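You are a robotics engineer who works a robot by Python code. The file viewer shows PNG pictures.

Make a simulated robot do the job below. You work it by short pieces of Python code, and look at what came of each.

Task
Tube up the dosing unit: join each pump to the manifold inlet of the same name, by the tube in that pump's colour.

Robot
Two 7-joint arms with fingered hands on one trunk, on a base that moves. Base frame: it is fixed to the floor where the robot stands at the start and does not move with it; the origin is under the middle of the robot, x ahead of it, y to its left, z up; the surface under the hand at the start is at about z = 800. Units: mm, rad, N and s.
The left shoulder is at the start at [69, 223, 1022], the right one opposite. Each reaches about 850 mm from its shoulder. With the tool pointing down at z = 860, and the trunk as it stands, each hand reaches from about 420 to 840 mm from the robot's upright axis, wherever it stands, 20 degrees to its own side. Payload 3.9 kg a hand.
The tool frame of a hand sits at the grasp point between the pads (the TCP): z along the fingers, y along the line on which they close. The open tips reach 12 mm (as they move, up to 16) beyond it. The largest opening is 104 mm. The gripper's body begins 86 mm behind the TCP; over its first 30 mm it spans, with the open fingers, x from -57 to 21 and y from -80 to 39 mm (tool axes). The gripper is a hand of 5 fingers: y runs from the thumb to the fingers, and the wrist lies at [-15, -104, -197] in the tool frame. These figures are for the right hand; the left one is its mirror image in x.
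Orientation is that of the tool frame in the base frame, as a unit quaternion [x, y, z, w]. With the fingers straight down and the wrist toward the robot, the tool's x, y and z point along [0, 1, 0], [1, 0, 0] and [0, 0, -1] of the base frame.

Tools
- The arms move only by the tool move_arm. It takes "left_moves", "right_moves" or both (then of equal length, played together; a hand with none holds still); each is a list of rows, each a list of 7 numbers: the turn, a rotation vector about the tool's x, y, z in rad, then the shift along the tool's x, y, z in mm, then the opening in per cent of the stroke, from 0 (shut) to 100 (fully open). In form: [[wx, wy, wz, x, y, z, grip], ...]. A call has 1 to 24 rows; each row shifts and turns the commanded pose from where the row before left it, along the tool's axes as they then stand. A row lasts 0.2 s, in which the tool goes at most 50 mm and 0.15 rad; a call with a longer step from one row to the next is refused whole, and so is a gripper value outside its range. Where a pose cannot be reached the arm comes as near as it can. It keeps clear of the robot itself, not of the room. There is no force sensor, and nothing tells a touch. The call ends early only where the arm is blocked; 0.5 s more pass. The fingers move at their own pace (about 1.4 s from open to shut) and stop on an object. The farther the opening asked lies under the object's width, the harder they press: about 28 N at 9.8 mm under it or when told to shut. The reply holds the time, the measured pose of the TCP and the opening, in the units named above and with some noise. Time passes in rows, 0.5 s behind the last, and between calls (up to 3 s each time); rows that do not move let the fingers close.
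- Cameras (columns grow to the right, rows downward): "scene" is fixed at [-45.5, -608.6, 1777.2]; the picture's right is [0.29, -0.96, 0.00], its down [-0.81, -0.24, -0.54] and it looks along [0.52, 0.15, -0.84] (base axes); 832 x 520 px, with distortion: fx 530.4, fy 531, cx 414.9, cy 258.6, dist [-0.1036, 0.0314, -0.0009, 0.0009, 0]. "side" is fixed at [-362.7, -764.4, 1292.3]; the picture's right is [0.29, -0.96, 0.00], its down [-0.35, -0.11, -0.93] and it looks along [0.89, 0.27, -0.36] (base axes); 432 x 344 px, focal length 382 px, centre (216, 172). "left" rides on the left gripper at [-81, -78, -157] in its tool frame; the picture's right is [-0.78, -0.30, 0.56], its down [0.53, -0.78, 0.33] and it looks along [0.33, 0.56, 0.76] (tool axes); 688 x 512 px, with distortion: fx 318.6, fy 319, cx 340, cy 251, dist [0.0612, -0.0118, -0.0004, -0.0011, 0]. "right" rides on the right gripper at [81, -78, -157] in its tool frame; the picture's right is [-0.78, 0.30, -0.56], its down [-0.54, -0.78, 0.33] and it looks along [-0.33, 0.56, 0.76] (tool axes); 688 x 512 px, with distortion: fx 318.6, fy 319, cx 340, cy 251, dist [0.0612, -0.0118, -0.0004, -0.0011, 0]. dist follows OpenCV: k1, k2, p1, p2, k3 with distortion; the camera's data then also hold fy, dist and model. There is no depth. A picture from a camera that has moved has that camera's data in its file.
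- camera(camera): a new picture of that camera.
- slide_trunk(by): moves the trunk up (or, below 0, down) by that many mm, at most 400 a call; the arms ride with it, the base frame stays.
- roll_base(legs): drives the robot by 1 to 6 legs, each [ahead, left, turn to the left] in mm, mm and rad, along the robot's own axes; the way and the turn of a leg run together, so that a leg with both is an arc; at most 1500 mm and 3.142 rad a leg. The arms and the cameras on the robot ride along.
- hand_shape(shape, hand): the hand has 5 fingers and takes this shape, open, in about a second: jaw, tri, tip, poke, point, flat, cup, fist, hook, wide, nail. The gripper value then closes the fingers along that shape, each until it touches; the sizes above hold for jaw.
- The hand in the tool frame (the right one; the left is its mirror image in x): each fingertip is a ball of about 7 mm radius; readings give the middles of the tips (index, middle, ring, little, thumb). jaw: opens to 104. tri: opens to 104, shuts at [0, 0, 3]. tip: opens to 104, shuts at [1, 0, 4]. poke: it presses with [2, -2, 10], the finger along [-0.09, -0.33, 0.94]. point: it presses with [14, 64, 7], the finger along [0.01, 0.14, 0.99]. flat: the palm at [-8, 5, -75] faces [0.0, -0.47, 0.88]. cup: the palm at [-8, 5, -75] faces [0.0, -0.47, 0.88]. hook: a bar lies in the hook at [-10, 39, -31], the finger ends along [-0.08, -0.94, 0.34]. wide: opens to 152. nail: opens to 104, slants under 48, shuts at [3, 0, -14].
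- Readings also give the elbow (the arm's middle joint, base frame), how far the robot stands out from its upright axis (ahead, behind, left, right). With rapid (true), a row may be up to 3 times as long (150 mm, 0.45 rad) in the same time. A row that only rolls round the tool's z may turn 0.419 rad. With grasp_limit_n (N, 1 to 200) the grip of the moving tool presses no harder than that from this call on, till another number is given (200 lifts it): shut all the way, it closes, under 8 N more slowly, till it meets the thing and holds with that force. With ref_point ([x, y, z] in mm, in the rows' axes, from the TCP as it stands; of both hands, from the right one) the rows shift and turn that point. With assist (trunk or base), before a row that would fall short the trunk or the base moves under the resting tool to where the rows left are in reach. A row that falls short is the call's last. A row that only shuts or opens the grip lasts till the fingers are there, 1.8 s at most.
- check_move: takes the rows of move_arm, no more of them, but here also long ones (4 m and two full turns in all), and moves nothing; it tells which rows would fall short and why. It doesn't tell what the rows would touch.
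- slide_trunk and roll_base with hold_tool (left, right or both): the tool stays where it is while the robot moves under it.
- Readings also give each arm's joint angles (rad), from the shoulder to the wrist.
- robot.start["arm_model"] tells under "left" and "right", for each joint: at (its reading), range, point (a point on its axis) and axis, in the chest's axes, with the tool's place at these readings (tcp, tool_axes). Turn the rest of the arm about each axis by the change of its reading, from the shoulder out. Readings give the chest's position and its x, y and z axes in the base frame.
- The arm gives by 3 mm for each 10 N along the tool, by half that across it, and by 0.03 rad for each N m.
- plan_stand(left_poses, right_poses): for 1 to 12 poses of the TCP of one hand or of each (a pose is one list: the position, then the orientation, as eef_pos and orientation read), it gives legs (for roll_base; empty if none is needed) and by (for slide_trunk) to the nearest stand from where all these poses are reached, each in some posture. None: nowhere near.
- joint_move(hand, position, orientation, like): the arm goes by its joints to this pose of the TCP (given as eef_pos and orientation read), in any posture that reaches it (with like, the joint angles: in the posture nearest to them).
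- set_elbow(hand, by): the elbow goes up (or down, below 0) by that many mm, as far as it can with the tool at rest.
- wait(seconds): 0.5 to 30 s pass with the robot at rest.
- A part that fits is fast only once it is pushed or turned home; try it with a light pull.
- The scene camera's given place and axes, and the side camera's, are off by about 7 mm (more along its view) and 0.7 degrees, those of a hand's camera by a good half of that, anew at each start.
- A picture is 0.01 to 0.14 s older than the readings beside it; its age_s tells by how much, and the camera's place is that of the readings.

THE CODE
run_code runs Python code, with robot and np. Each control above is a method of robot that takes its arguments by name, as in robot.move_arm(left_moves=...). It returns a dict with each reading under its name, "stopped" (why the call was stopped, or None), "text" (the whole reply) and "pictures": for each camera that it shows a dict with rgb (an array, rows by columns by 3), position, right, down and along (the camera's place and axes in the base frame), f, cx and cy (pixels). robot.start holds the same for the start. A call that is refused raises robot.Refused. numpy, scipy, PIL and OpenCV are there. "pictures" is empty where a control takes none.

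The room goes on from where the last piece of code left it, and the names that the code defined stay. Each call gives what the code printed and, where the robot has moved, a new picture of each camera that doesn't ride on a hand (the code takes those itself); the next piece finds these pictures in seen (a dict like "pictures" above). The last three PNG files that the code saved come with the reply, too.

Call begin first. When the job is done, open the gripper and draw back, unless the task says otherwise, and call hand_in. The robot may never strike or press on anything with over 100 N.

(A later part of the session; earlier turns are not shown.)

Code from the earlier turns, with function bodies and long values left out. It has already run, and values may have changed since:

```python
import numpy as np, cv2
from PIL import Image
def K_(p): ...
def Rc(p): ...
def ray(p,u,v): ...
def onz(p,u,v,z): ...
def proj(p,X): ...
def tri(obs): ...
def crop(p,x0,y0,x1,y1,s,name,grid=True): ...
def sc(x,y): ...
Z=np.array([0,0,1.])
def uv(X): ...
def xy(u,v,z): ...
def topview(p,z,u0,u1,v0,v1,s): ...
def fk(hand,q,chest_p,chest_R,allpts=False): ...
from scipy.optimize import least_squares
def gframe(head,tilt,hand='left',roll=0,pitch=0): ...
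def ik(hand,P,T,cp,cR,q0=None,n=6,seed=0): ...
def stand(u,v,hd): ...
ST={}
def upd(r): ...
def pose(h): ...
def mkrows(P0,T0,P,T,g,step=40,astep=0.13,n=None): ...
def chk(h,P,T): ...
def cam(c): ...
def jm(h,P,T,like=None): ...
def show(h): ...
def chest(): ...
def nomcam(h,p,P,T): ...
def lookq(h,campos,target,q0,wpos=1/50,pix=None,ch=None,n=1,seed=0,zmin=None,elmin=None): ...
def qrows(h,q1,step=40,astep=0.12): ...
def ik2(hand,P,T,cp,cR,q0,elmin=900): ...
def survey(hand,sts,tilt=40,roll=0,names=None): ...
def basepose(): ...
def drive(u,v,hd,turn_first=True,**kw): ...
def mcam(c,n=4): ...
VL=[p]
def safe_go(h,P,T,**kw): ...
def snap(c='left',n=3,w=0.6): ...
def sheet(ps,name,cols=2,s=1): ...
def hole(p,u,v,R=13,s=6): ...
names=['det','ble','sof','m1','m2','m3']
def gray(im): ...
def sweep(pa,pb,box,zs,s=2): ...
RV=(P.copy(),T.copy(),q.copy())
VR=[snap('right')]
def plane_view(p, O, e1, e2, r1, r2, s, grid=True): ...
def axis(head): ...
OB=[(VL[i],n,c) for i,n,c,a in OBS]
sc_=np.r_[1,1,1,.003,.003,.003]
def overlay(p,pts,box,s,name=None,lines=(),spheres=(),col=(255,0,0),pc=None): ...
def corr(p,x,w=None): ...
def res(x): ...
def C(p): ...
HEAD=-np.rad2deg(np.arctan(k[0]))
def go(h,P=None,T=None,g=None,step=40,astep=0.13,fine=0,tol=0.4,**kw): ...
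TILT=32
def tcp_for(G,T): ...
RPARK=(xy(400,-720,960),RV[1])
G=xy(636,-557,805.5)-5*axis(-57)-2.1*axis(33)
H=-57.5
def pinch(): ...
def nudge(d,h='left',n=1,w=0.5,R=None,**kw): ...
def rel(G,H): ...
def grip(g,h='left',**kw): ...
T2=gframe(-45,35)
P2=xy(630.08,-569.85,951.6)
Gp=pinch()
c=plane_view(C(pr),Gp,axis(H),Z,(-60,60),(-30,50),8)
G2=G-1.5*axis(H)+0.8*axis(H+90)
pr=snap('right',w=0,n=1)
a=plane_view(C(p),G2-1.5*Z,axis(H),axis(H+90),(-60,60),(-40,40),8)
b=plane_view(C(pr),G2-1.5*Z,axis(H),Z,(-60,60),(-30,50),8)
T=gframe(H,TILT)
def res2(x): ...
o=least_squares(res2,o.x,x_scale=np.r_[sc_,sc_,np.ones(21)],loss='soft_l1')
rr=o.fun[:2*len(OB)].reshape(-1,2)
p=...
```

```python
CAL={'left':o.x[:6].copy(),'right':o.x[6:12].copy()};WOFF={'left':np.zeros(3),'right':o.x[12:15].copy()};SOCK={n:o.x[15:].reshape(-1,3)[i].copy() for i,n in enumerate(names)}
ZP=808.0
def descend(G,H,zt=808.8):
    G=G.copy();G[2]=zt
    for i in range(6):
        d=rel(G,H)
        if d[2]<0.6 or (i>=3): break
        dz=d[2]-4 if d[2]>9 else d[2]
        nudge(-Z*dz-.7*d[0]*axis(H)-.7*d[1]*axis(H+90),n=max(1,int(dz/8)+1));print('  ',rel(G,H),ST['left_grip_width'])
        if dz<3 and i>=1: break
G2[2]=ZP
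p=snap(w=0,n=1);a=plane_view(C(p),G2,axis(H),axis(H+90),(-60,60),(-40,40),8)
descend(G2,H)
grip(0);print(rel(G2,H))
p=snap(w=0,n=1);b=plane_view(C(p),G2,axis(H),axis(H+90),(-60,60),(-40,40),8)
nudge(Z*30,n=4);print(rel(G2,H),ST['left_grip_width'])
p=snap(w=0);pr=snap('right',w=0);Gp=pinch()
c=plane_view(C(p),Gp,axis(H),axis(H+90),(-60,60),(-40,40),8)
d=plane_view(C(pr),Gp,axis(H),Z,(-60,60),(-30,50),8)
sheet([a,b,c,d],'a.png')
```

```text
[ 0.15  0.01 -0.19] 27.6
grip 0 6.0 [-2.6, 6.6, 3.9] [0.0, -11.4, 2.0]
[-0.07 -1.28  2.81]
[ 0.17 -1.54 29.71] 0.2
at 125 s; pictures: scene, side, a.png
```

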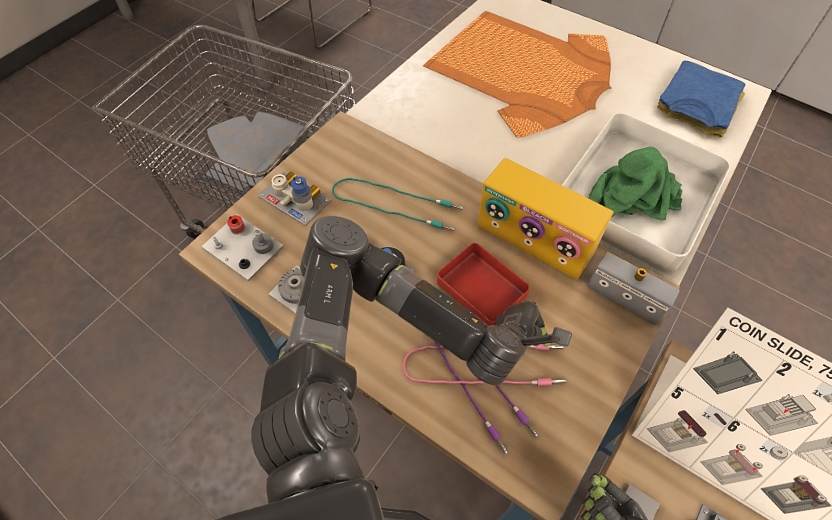

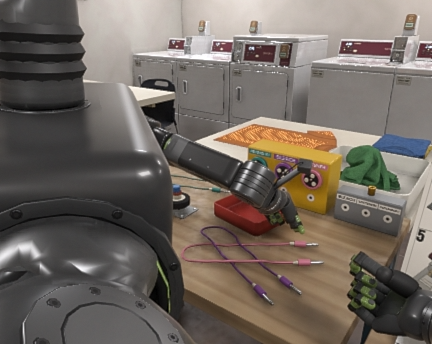

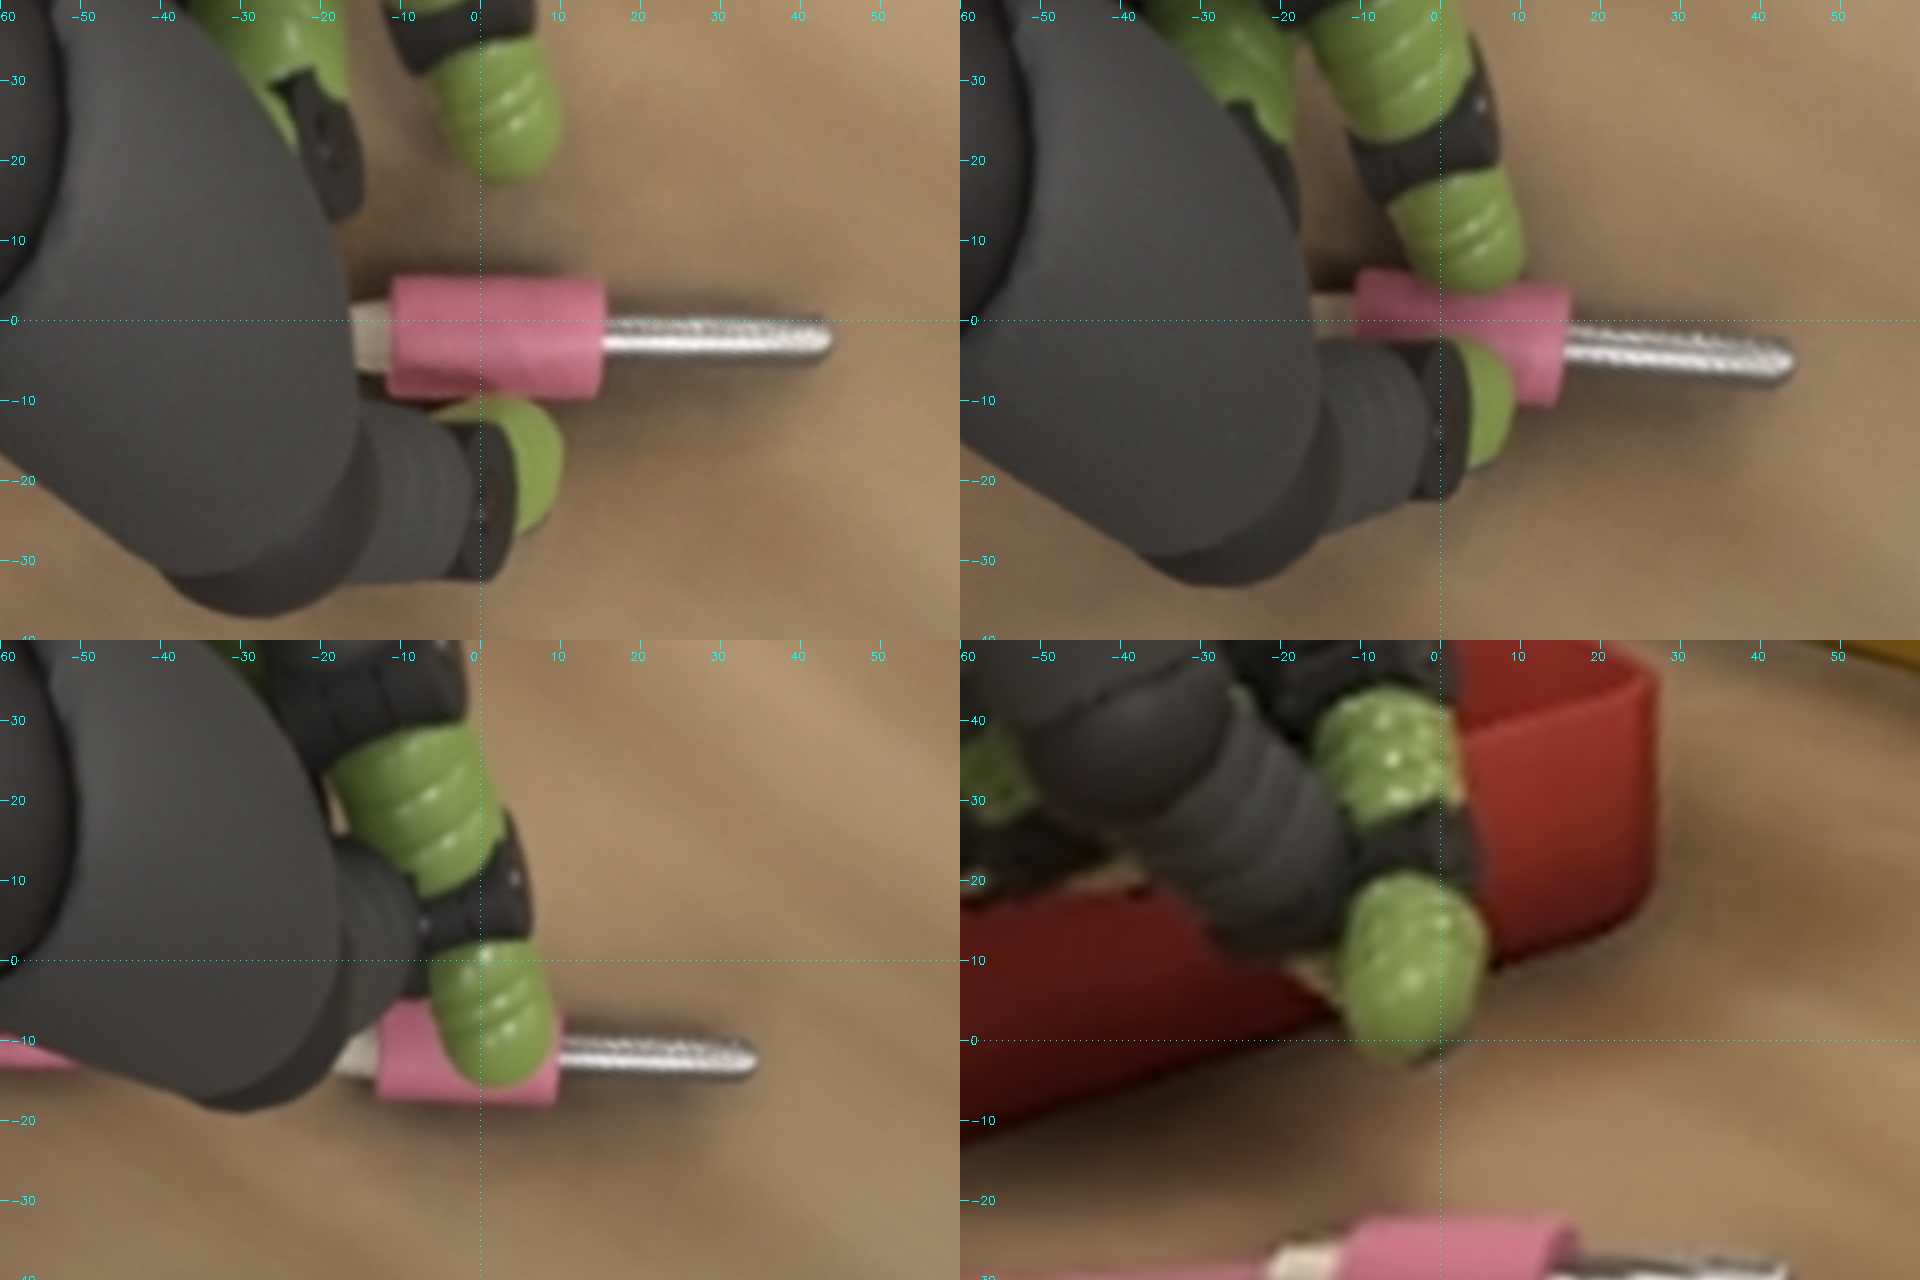

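```python
grip(30)
safe_go('left',xy(630,-570,950),gframe(-45,22))
r=upd(robot.hand_shape(shape='nail',hand='left'));grip(25);a0=ST['left_fingertips'];grip(13)
safe_go('right',xy(425,-630,905),RV[1])
pr=snap('right');p=snap(w=0);P,T=pose('left');print(ST['left_fingertips'])
PINN=np.array([-3,0,-14.])
a=plane_view(C(pr),P+T@PINN,axis(-45),Z,(-110,40),(-30,110),6)
b=plane_view(C(p),P+T@PINN,axis(-45),axis(45),(-75,75),(-70,70),6)
sheet([a,b],'a.png')
```

```text
grip 30 29.7 [0.0, 22.9, 3.7] [0.0, -23.5, 3.1]
grip 25 27.3 [-2.1, 20.1, -14.0] [-3.2, -20.8, -15.6]
grip 13 14.3 [-2.7, 13.8, -14.1] [-3.4, -16.1, -14.6]
[[-2.7, 13.8, -14.1], [8.9, -4.9, -46.8], [25.8, -7.1, -56.4], [36.9, -7.7, -61.9], [-3.4, -16.1, -14.6]]
at 135 s; pictures: scene, side, a.png
```

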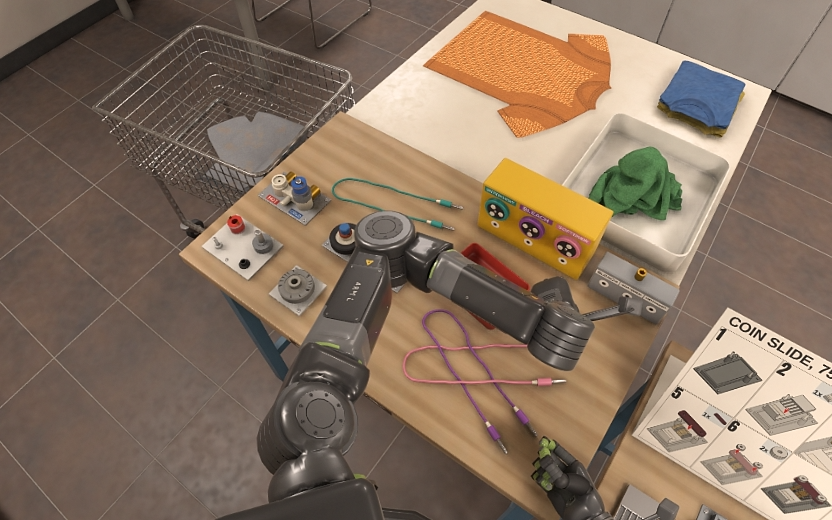

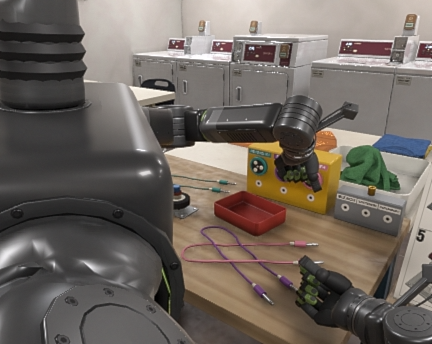

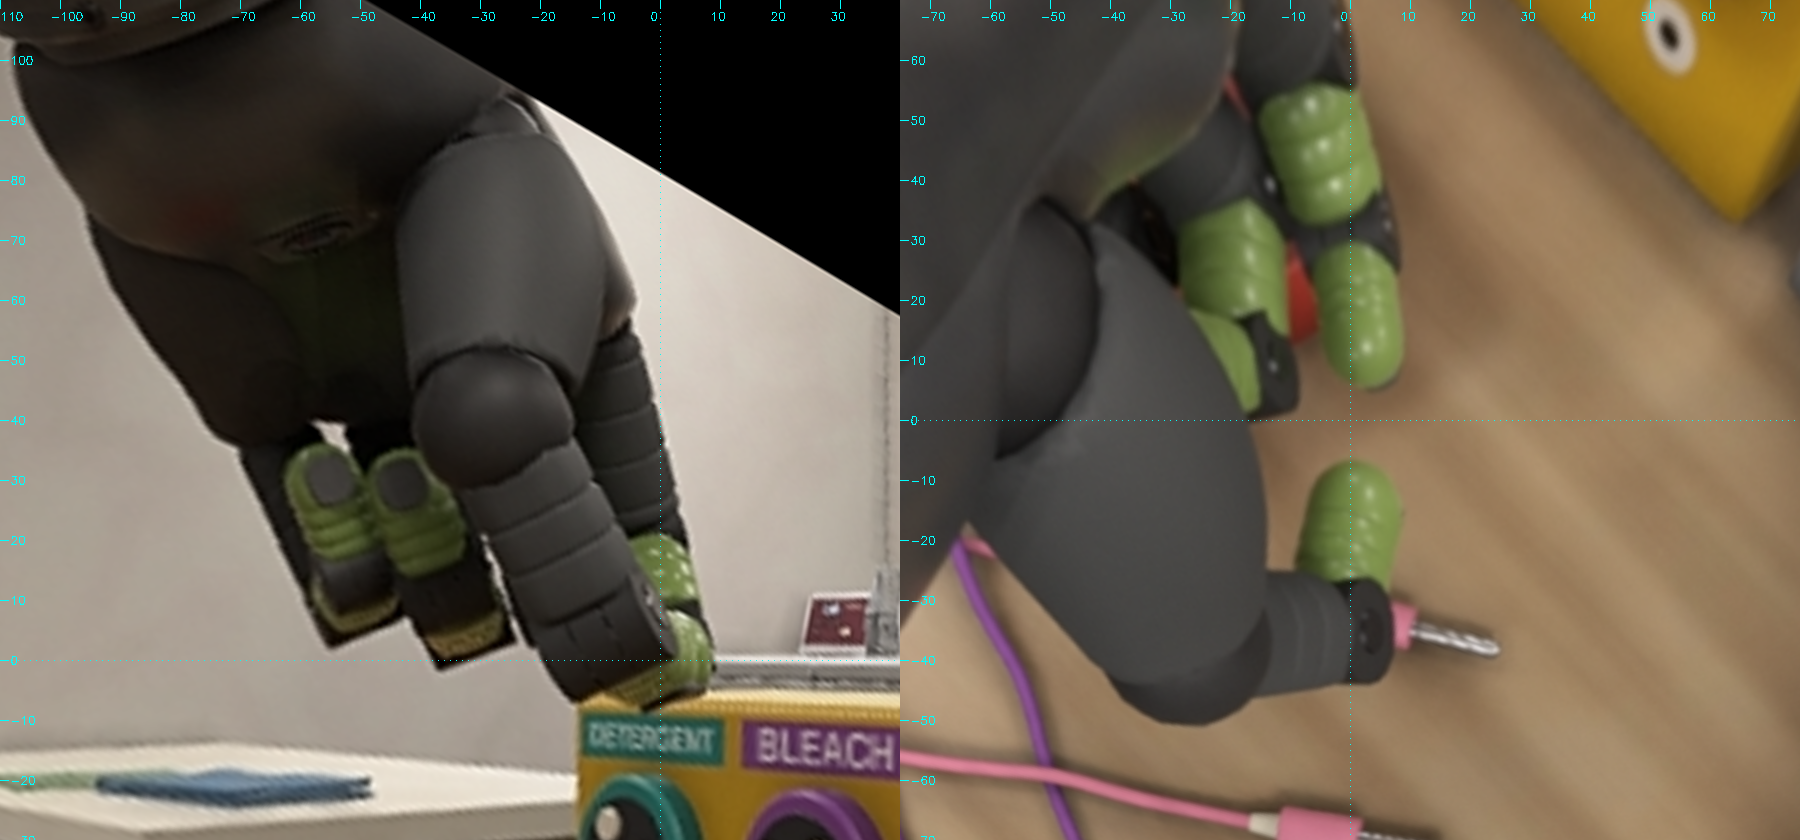

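```python
safe_go('right',*RPARK)
cp,cR=chest();print(basepose())
for tilt,roll in [(32,0),(20,0),(20,15),(15,15),(20,25)]:
    s=''
    for n in names:
        T=gframe(HEAD,tilt,roll=roll);ms=[]
        for back in (55,15):
            e,mg,q=ik2('left',SOCK[n]-back*axis(HEAD)-T@PINN,T,cp,cR,np.array([0.9,.9,-1.0,1.7,.3,-1.7,2.6]),elmin=930);ms.append(f'{e:.1f}/{mg:.2f}')
        s+=f' {n}:'+','.join(ms)
    print(tilt,roll,s)
```

```text
(np.float64(46.74880582676797), np.float64(-553.3323405999066), np.float64(-38.437413276977665))
32 0  det:0.0/0.22,0.0/0.33 ble:0.0/0.14,0.0/0.22 sof:0.0/0.07,0.0/0.17 m1:0.0/0.06,0.0/0.22 m2:0.0/0.11,0.0/0.29 m3:0.0/0.21,0.8/0.10
20 0  det:0.0/0.31,0.0/0.32 ble:0.0/0.23,0.0/0.26 sof:0.0/0.19,0.0/0.25 m1:0.0/0.19,0.0/0.22 m2:0.0/0.10,0.2/0.11 m3:0.1/0.12,2.1/0.09
20 15  det:0.0/0.16,0.0/0.17 ble:0.0/0.11,0.0/0.15 sof:0.0/0.11,0.0/0.15 m1:0.0/0.11,0.3/0.10 m2:0.2/0.11,2.2/0.09 m3:2.3/0.09,4.3/0.09
15 15  det:0.0/0.18,0.0/0.21 ble:0.0/0.14,0.0/0.18 sof:0.0/0.14,0.0/0.19 m1:0.0/0.13,1.0/0.10 m2:0.9/0.10,2.9/0.09 m3:3.0/0.09,5.0/0.09
20 25  det:0.0/0.06,0.0/0.12 ble:0.0/0.04,0.0/0.06 sof:0.0/0.05,0.0/0.10 m1:0.0/0.07,1.5/0.09 m2:1.6/0.09,3.5/0.09 m3:3.8/0.09,5.6/0.09
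at 136 s; pictures: scene, side
```

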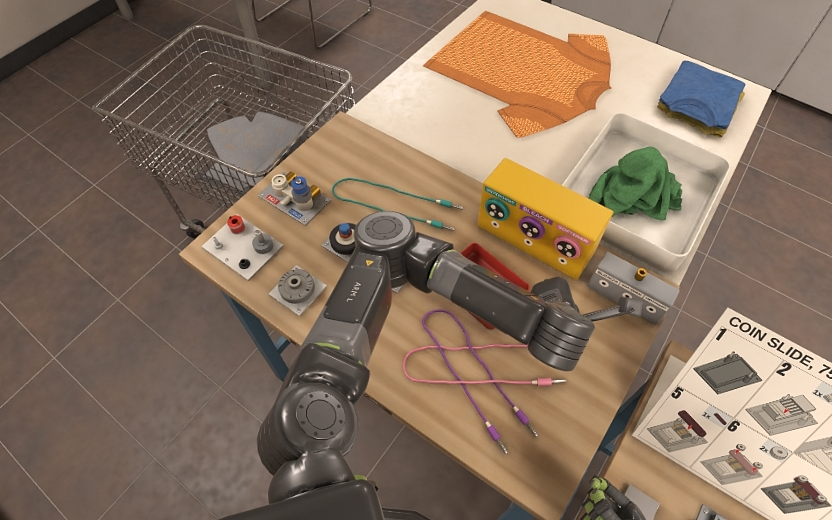

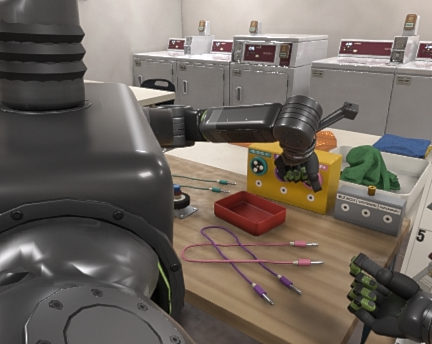

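```python
TILT=20;PIN=PINN.copy()
G=G2-1.5*axis(H+90)+0.5*axis(H);T=gframe(H,TILT)
grip(27)
safe_go('left',tcp_for(G+Z*25,T),T,fine=1);print(rel(G,H))
p=snap(w=0,n=1);a=plane_view(C(p),G,axis(H),axis(H+90),(-60,60),(-40,40),8)
sheet([a],'a.png',cols=1)
```

```text
grip 27 28.1 [-1.5, 21.2, -14.2] [-2.2, -21.8, -15.4]
go: off by [0.55 1.42 0.98] mm 0.4 deg
[-0.88  1.14 25.98]
at 140 s; pictures: scene, side, a.png
```

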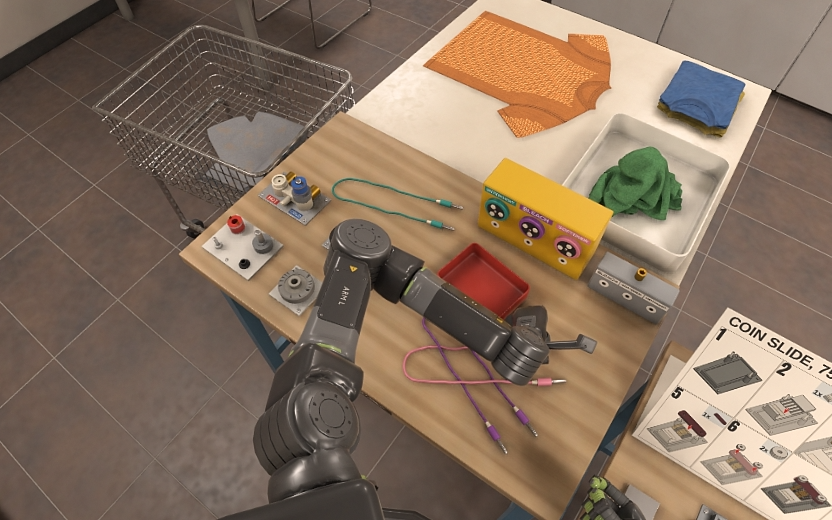

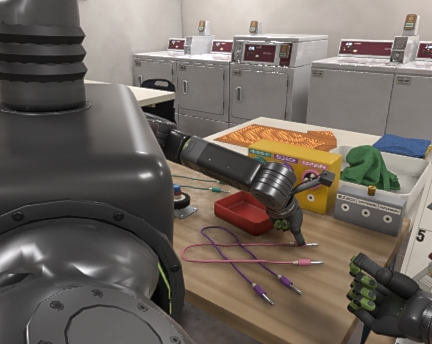

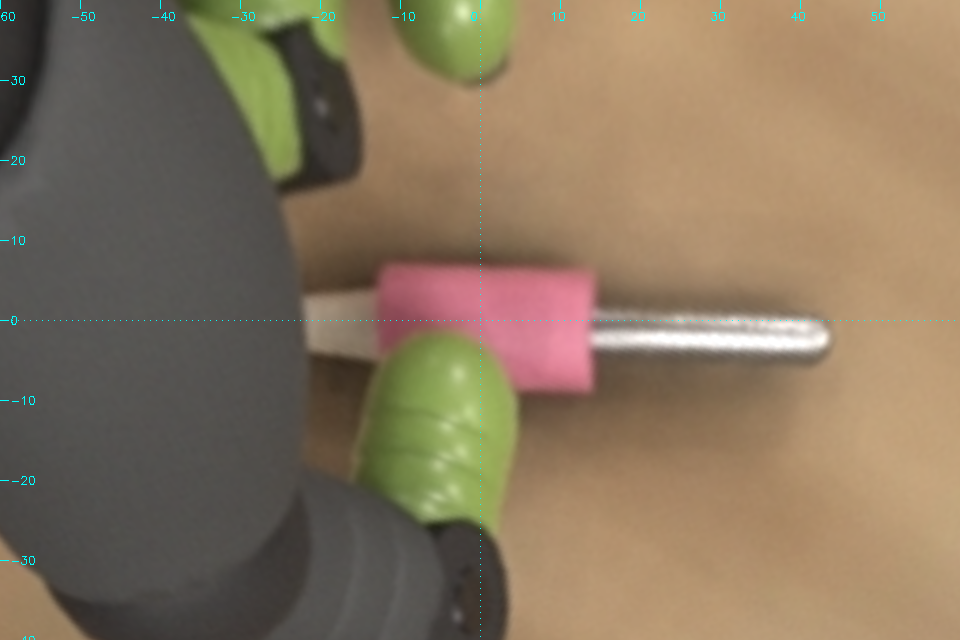

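```python
G=G-0.8*axis(H+90)-1.0*axis(H);H=-59;T=gframe(H,TILT)
go('left',tcp_for(G+Z*6,T),T,step=8,fine=0);upd(robot.wait(seconds=.5));print(rel(G,H))
for i in range(3):
    d=rel(G,H);nudge(-Z*2.2-.5*d[0]*axis(H)-.5*d[1]*axis(H+90),w=0);print(rel(G,H),ST['left_grip_width'],ST['left_fingertips'][0],ST['left_fingertips'][4])
p=snap(w=0,n=1);pr=snap('right',w=0,n=1)
a=plane_view(C(p),G,axis(H),axis(H+90),(-60,60),(-40,40),8)
b=plane_view(C(pr),G,axis(H),Z,(-60,60),(-30,50),8)
sheet([a,b],'a.png')
```

```text
[0.7  0.45 6.3 ]
[ 0.27 -0.07  4.5 ] 28.4 [-1.5, 21.2, -14.2] [-2.2, -21.8, -15.4]
[-0.36  1.32  2.69] 28.4 [-1.5, 21.2, -14.2] [-2.2, -21.8, -15.4]
[ 0.15 -1.18  0.29] 28.5 [-1.5, 21.2, -14.2] [-2.2, -21.8, -15.4]
at 143 s; pictures: scene, side, a.png
```

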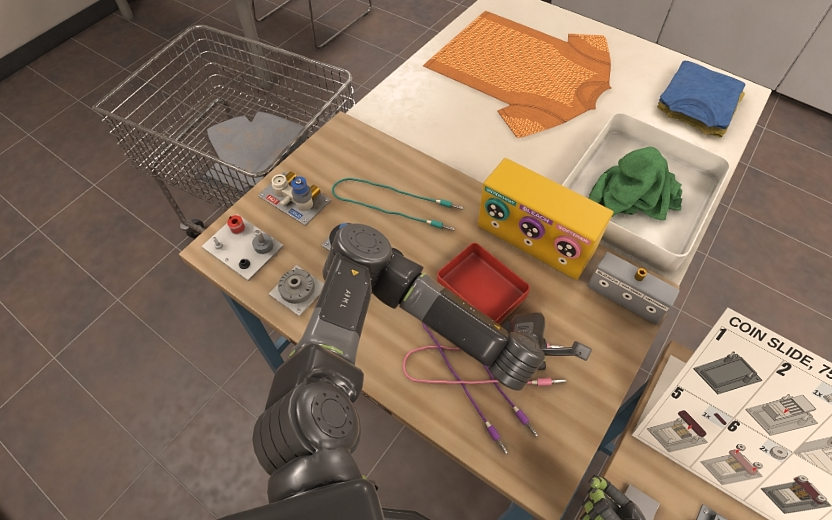

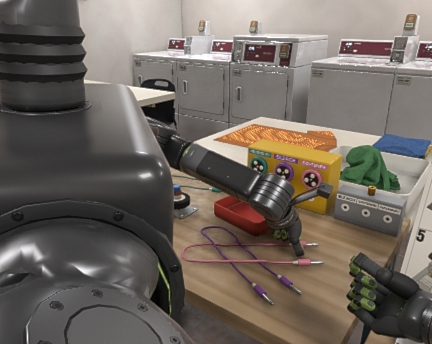

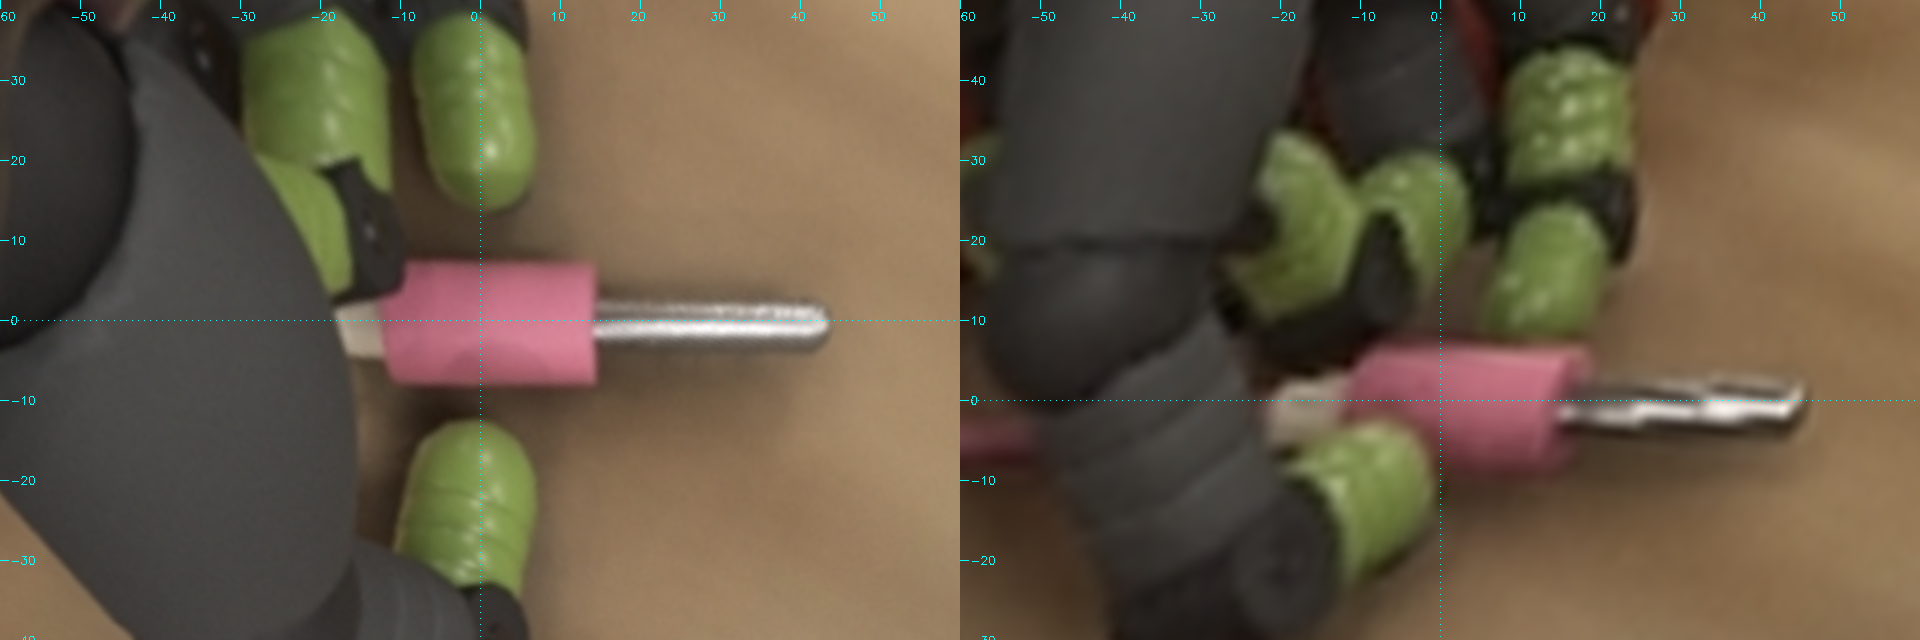

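```python
for i in range(2):
    d=rel(G,H);nudge(-Z*1.5-.5*d[0]*axis(H)-.5*d[1]*axis(H+90),w=0);d2=rel(G,H);print(d2,ST['left_grip_width'],ST['left_fingertips'][0],ST['left_fingertips'][4])
    if d2[2]>d[2]-0.7: break
grip(0,grasp_limit_n=5);print(rel(G,H))
upd(robot.wait(seconds=1));print(ST['left_grip_width'],ST['left_fingertips'])
def two(name='a.png',Hh=None,Gp=None,n=1):
    global pL,pR
    Hh=H if Hh is None else Hh;Gp=pinch() if Gp is None else Gp
    pL=snap(w=0,n=n);pR=snap('right',w=0,n=n)
    a=plane_view(C(pL),Gp,axis(Hh),axis(Hh+90),(-50,70),(-35,35),8)
    b=plane_view(C(pR),Gp,axis(Hh),Z,(-50,70),(-30,40),8)
    if name: sheet([a,b],name)
    return [a,b]
i1=two(None)
nudge(Z*16,n=2);print(rel(G,H),ST['left_grip_width'],ST['left_fingertips'])
sheet(i1+two(None),'a.png')
```

```text
[-1.02  0.12 -0.52] 28.5 [-1.5, 21.2, -14.2] [-2.7, -22.5, -14.6]
[-0.45 -0.03 -0.12] 27.5 [-1.5, 21.2, -14.2] [-2.3, -21.5, -14.8]
grip 0 10.5 [-4.9, 9.9, -13.5] [-3.6, -14.7, -16.9]
[ 0.55  0.24 -1.72]
9.2 [[-4.9, 9.9, -13.5], [8.7, -2.8, -55.9], [25.1, -6.4, -62.8], [36.1, -6.7, -69.0], [-3.0, -14.3, -15.4]]
[ 1.43  0.61 11.69] 9.9 [[-2.6, 11.8, -14.4], [9.7, -3.7, -53.9], [25.3, -6.1, -61.2], [36.6, -7.3, -67.3], [-2.5, -14.2, -17.0]]
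at 149 s; pictures: scene, side, a.png
```

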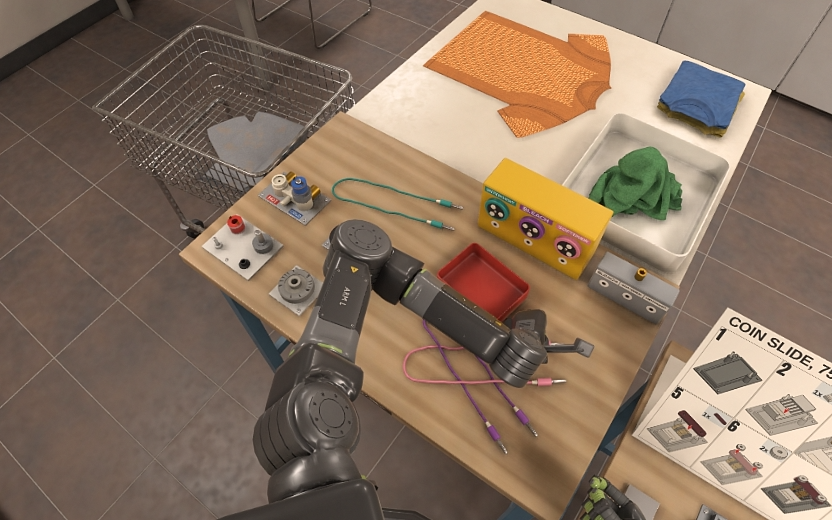

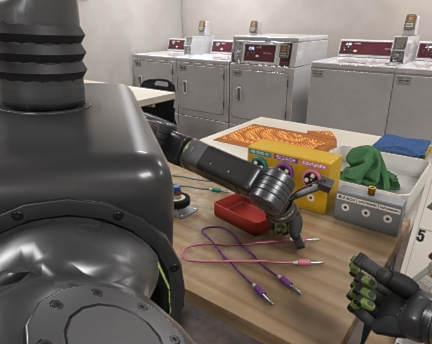

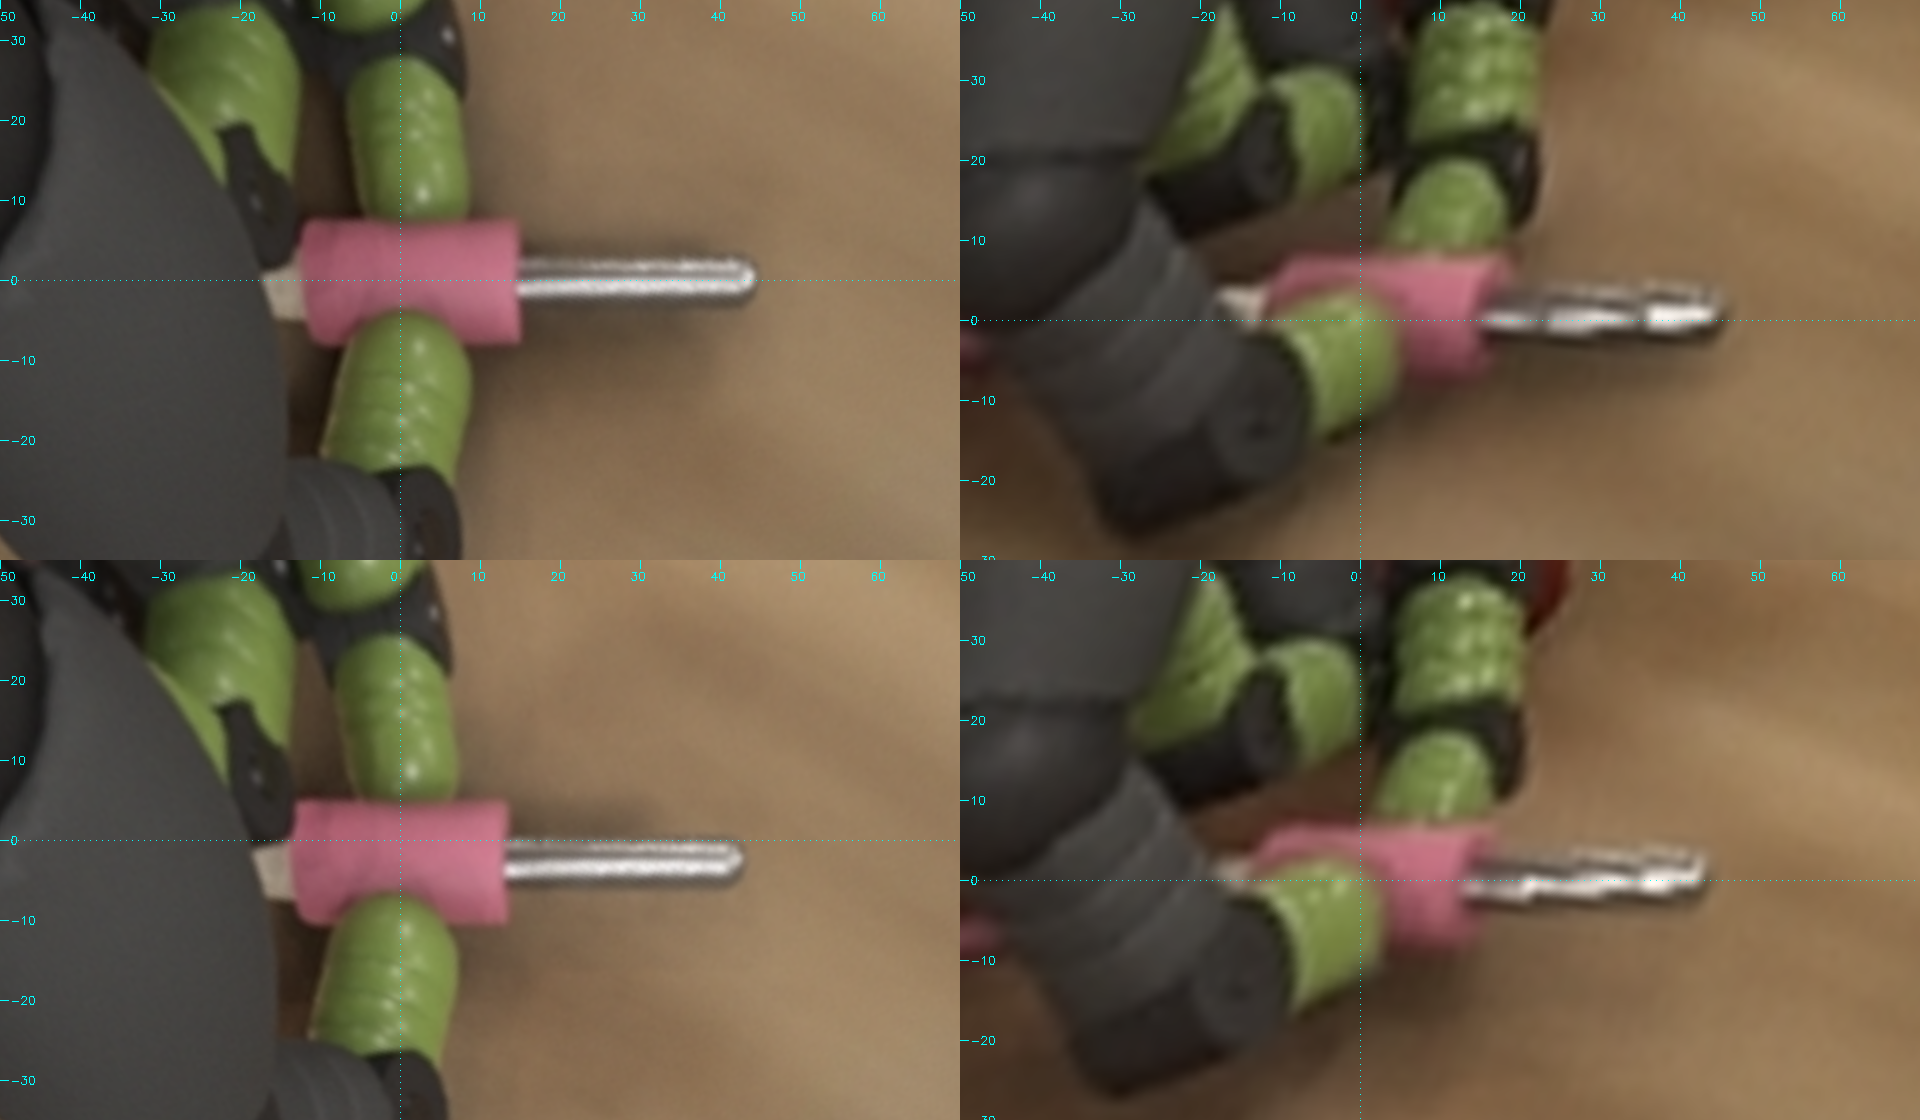

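```python
ims=[]
for f in (10,15,20):
    grip(0,grasp_limit_n=f);upd(robot.wait(seconds=1.5));print(f,ST['left_grip_width'],ST['left_fingertips'][0],ST['left_fingertips'][4])
    ims+=two(None)
    if ST['left_grip_width']<6: break
sheet(ims,'a.png')
```

```text
grip 0 9.3 [-4.1, 10.6, -14.0] [-2.8, -13.6, -15.0]
10 9.3 [-4.1, 10.6, -14.0] [-2.8, -13.6, -15.0]
grip 0 8.9 [-4.5, 10.3, -14.4] [-2.3, -14.3, -16.2]
15 8.9 [-4.5, 10.3, -14.4] [-2.3, -14.3, -16.2]
grip 0 8.4 [-3.3, 10.3, -14.0] [-2.6, -14.8, -14.6]
20 8.4 [-3.3, 10.3, -14.0] [-2.6, -14.8, -14.6]
at 156 s; pictures: scene, side, a.png
```

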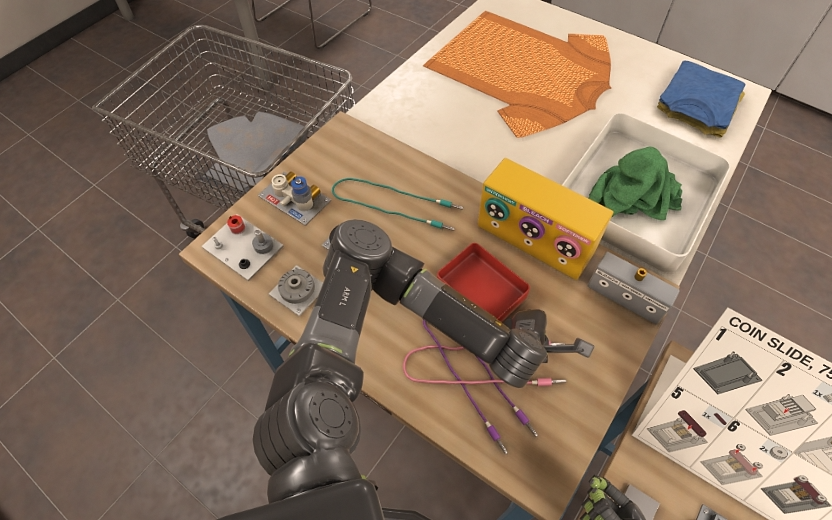

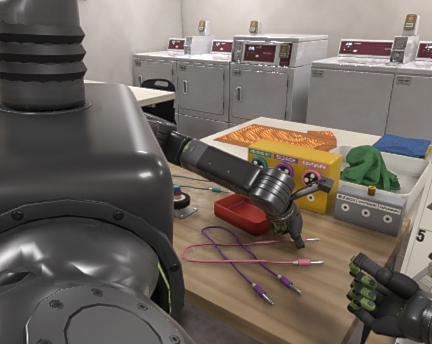

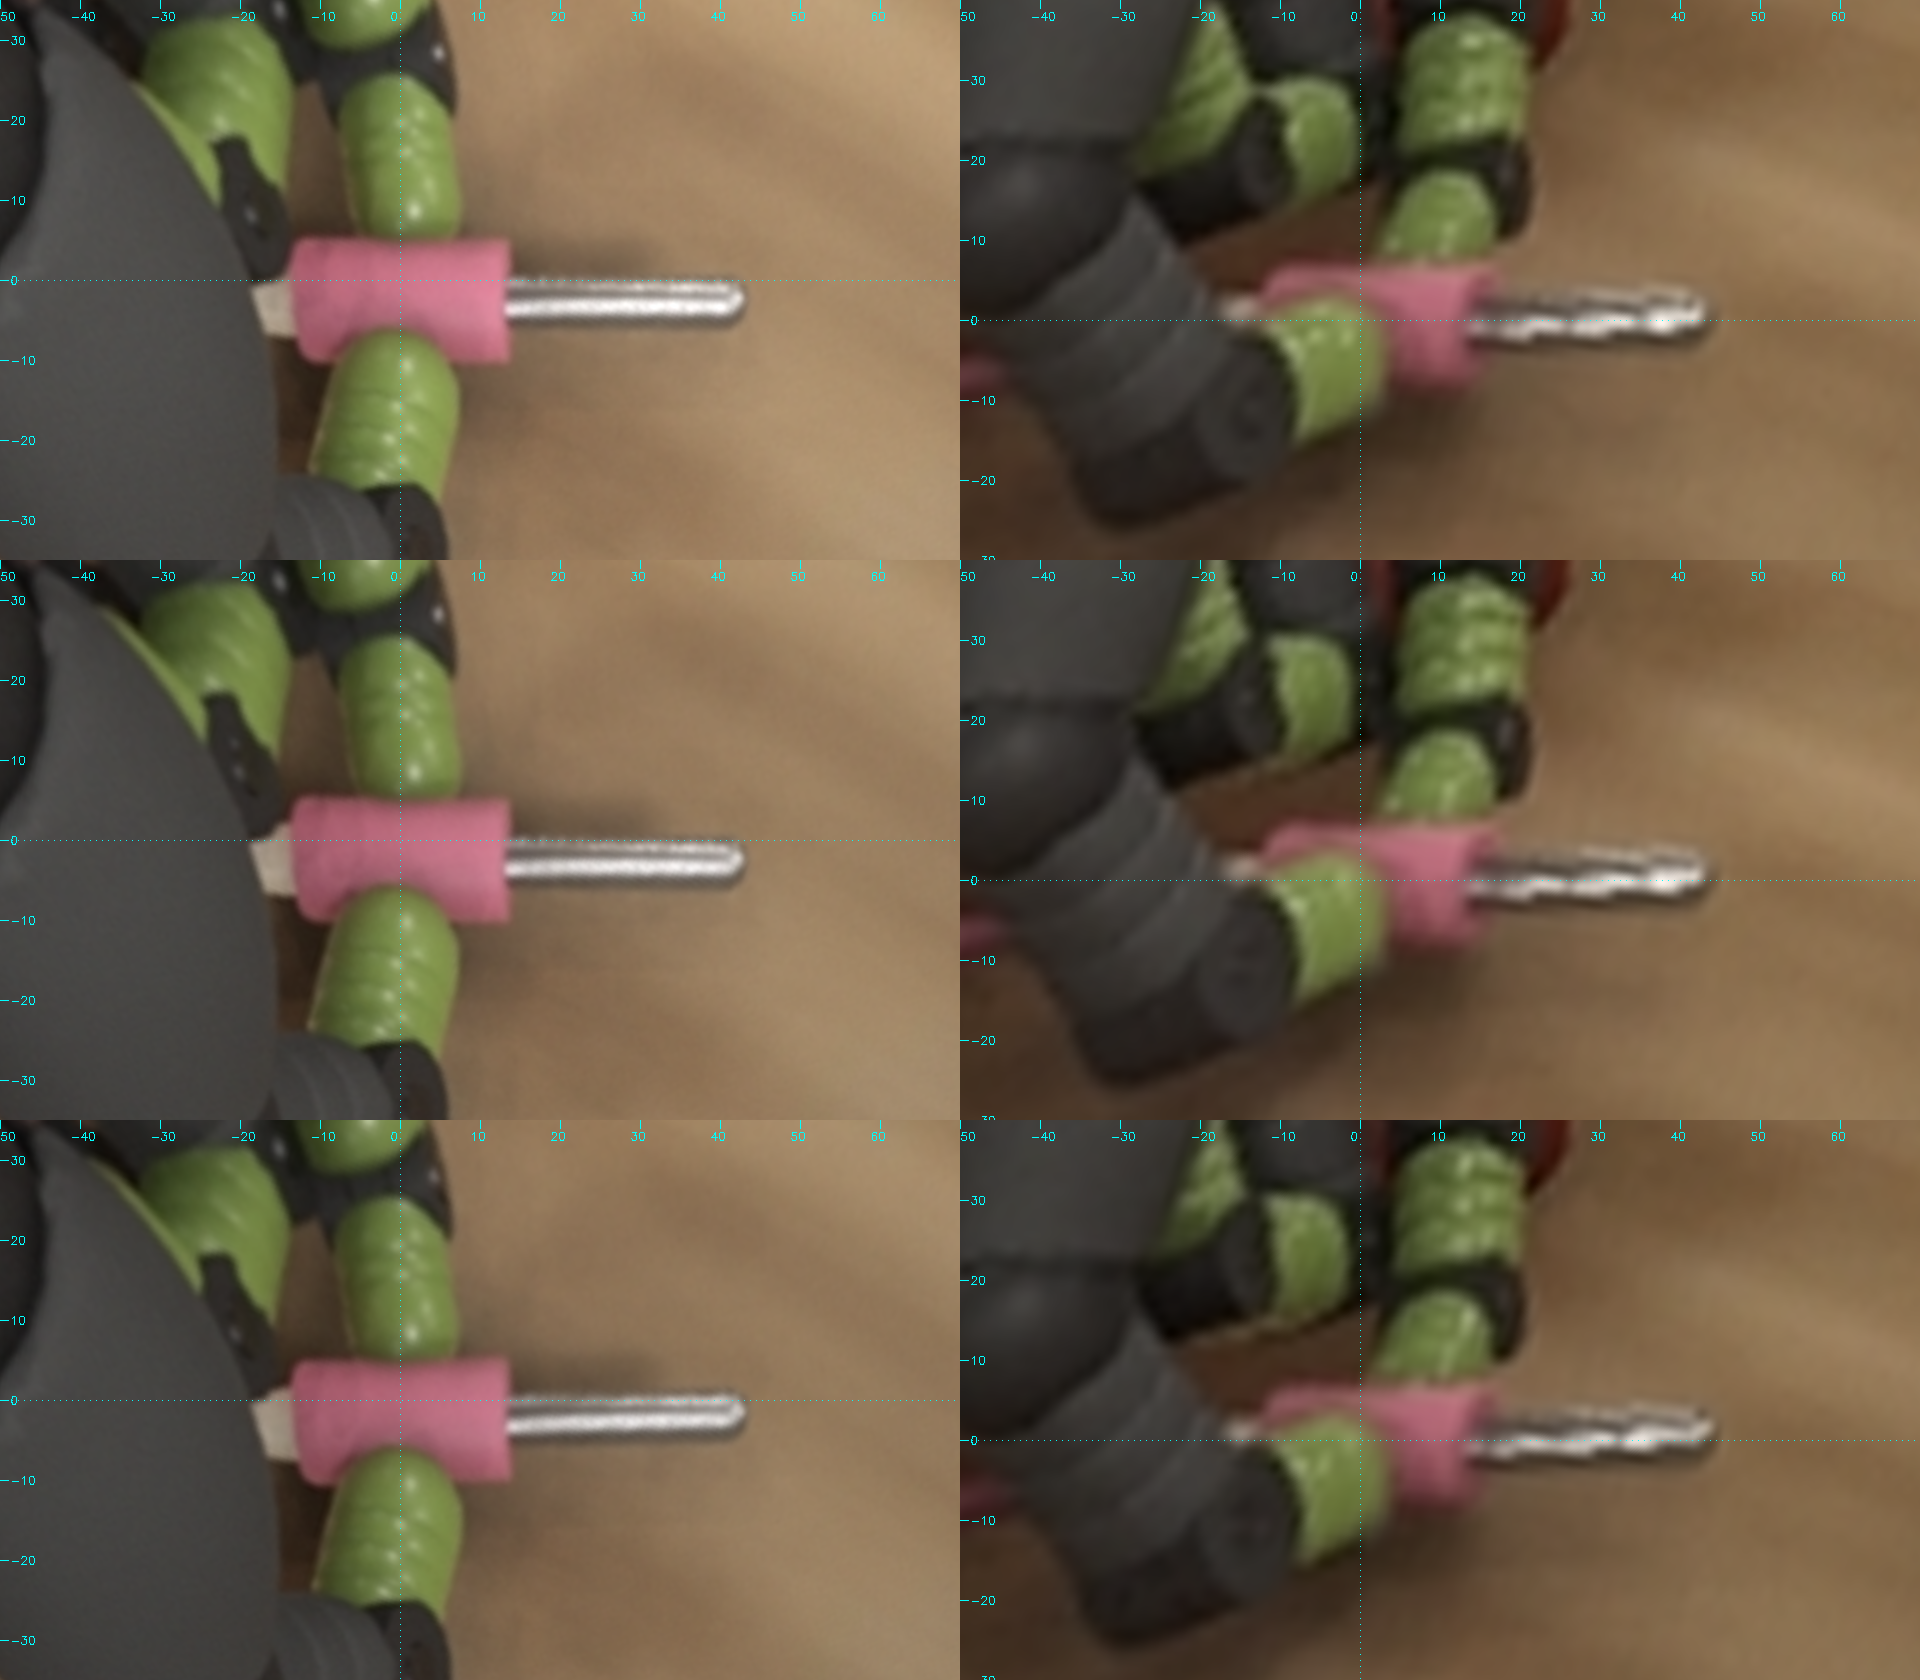

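```python
nudge(Z*45,n=3,w=0)
T=gframe(-30,TILT);safe_go('left',tcp_for(xy(700,-545,875),T),T,step=25)
H=HEAD;T=gframe(H,TILT,roll=8)
safe_go('left',tcp_for(SOCK['sof']-70*axis(H)+Z*25,T),T,step=20);show('left')
q,P,Tr=lookq('right',xy(555,-870,960),xy(800,-503,842),np.array(ST['right_joint angles']),n=1,pix=(260,110),zmin=900,elmin=950,wpos=1/20)
RV2=(P,Tr,q);print(chk('right',P,Tr)['text'][:200])
p=snap();Image.fromarray(p['rgb']).save('a.png')
```

```text
left uvz [ 739.7  -499.55  850.1 ] q [1.241, 0.805, -1.37, 1.318, 0.7, -2.016, 2.714] elbow [ 522.6  -358.57 1063.3 ] w 7.6
cost 0.07 q [0.92, -0.01, -0.94, 1.02, 2.09, -1.01, 1.53] tcp [ 558.06 -676.01  963.75] cam [ 554.79 -869.99  960.15] elbow [ 146.02 -888.04  949.92] wrist [ 448.5  -870.27  947.82]
every row is in reach
right fingertips at the last pose, as now bent (base frame): [[318.0, -825.0, 944.0], [283.0, -844.0, 940.0], [266.0, -839.0, 936.0], [254.0, -836.0, 932.0], [304.0, -834.0, 967.
at 161 s; pictures: scene, side, a.png
```

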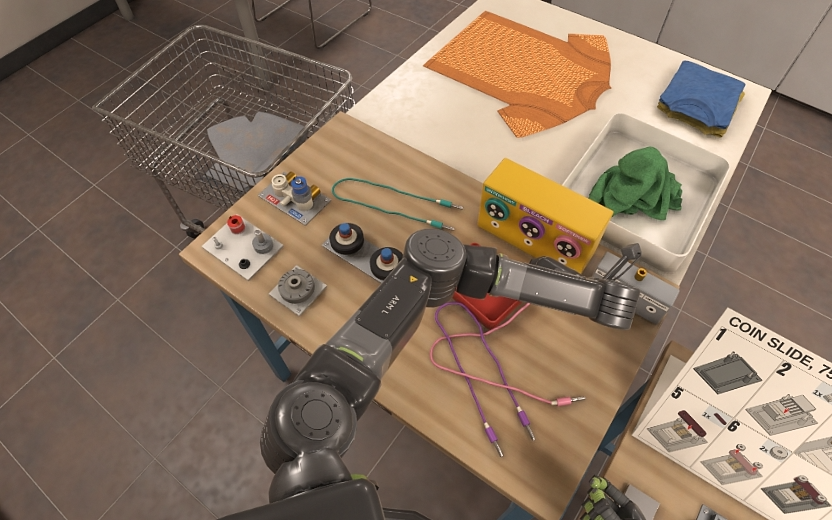

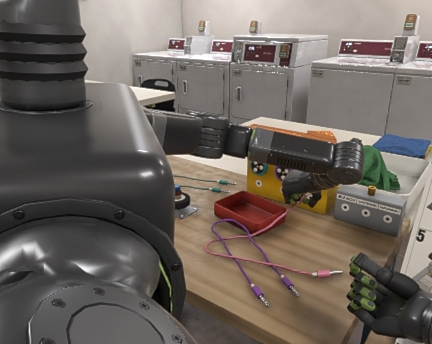

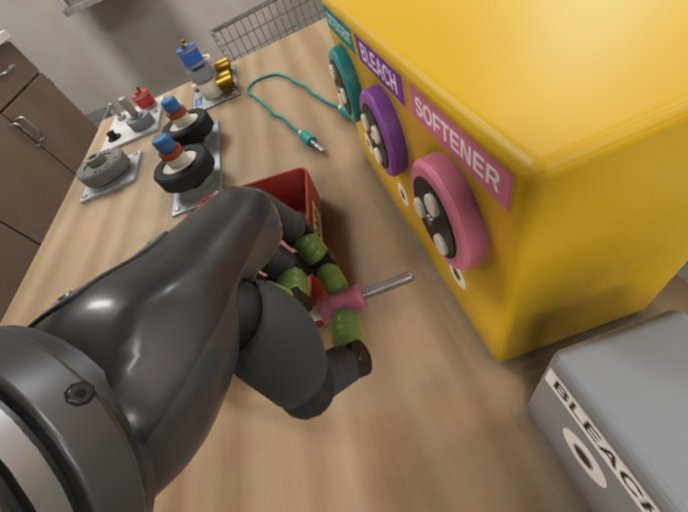

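```python
cp,cR=chest();print('left wrist',uv(fk('left',ST['left_joint angles'],cp,cR,True)[2][5]),'cam',uv(C(p)['position']))
for i,(a,b) in [(10,((841-688,1074-1024),(1146-688,1057-1024))),(9,((205,1043-1024),(519,1208-1024)))]:
    for px in (a,b):
        o_,d_=ray(C(VL[i]),*px);n_=axis(HEAD);t=(SOCK['ble']-o_)@n_/(d_@n_);print('box top',uv(o_+t*d_))
RV2=(RV2[0]+xy(-25,-15,-25),RV2[1])
safe_go('right',*RV2);show('right')
two('a.png',n=2);Image.fromarray(pR['rgb']).save('b.png')
```

```text
left wrist [ 657.58 -624.89 1016.1 ] cam [ 757.54 -601.1  1014.05]
box top [ 813.28 -301.29  946.83]
box top [ 808.2  -538.18  981.11]
box top [ 813.36 -297.71  946.12]
box top [ 808.15 -540.41  952.16]
right uvz [ 534.79 -690.81  936.8 ] q [1.016, 0.138, -1.267, 1.079, 2.494, -0.88, 1.337] elbow [ 127.09 -932.03  972.8 ] w 12.5
at 162 s; pictures: scene, side, a.png, b.png
```

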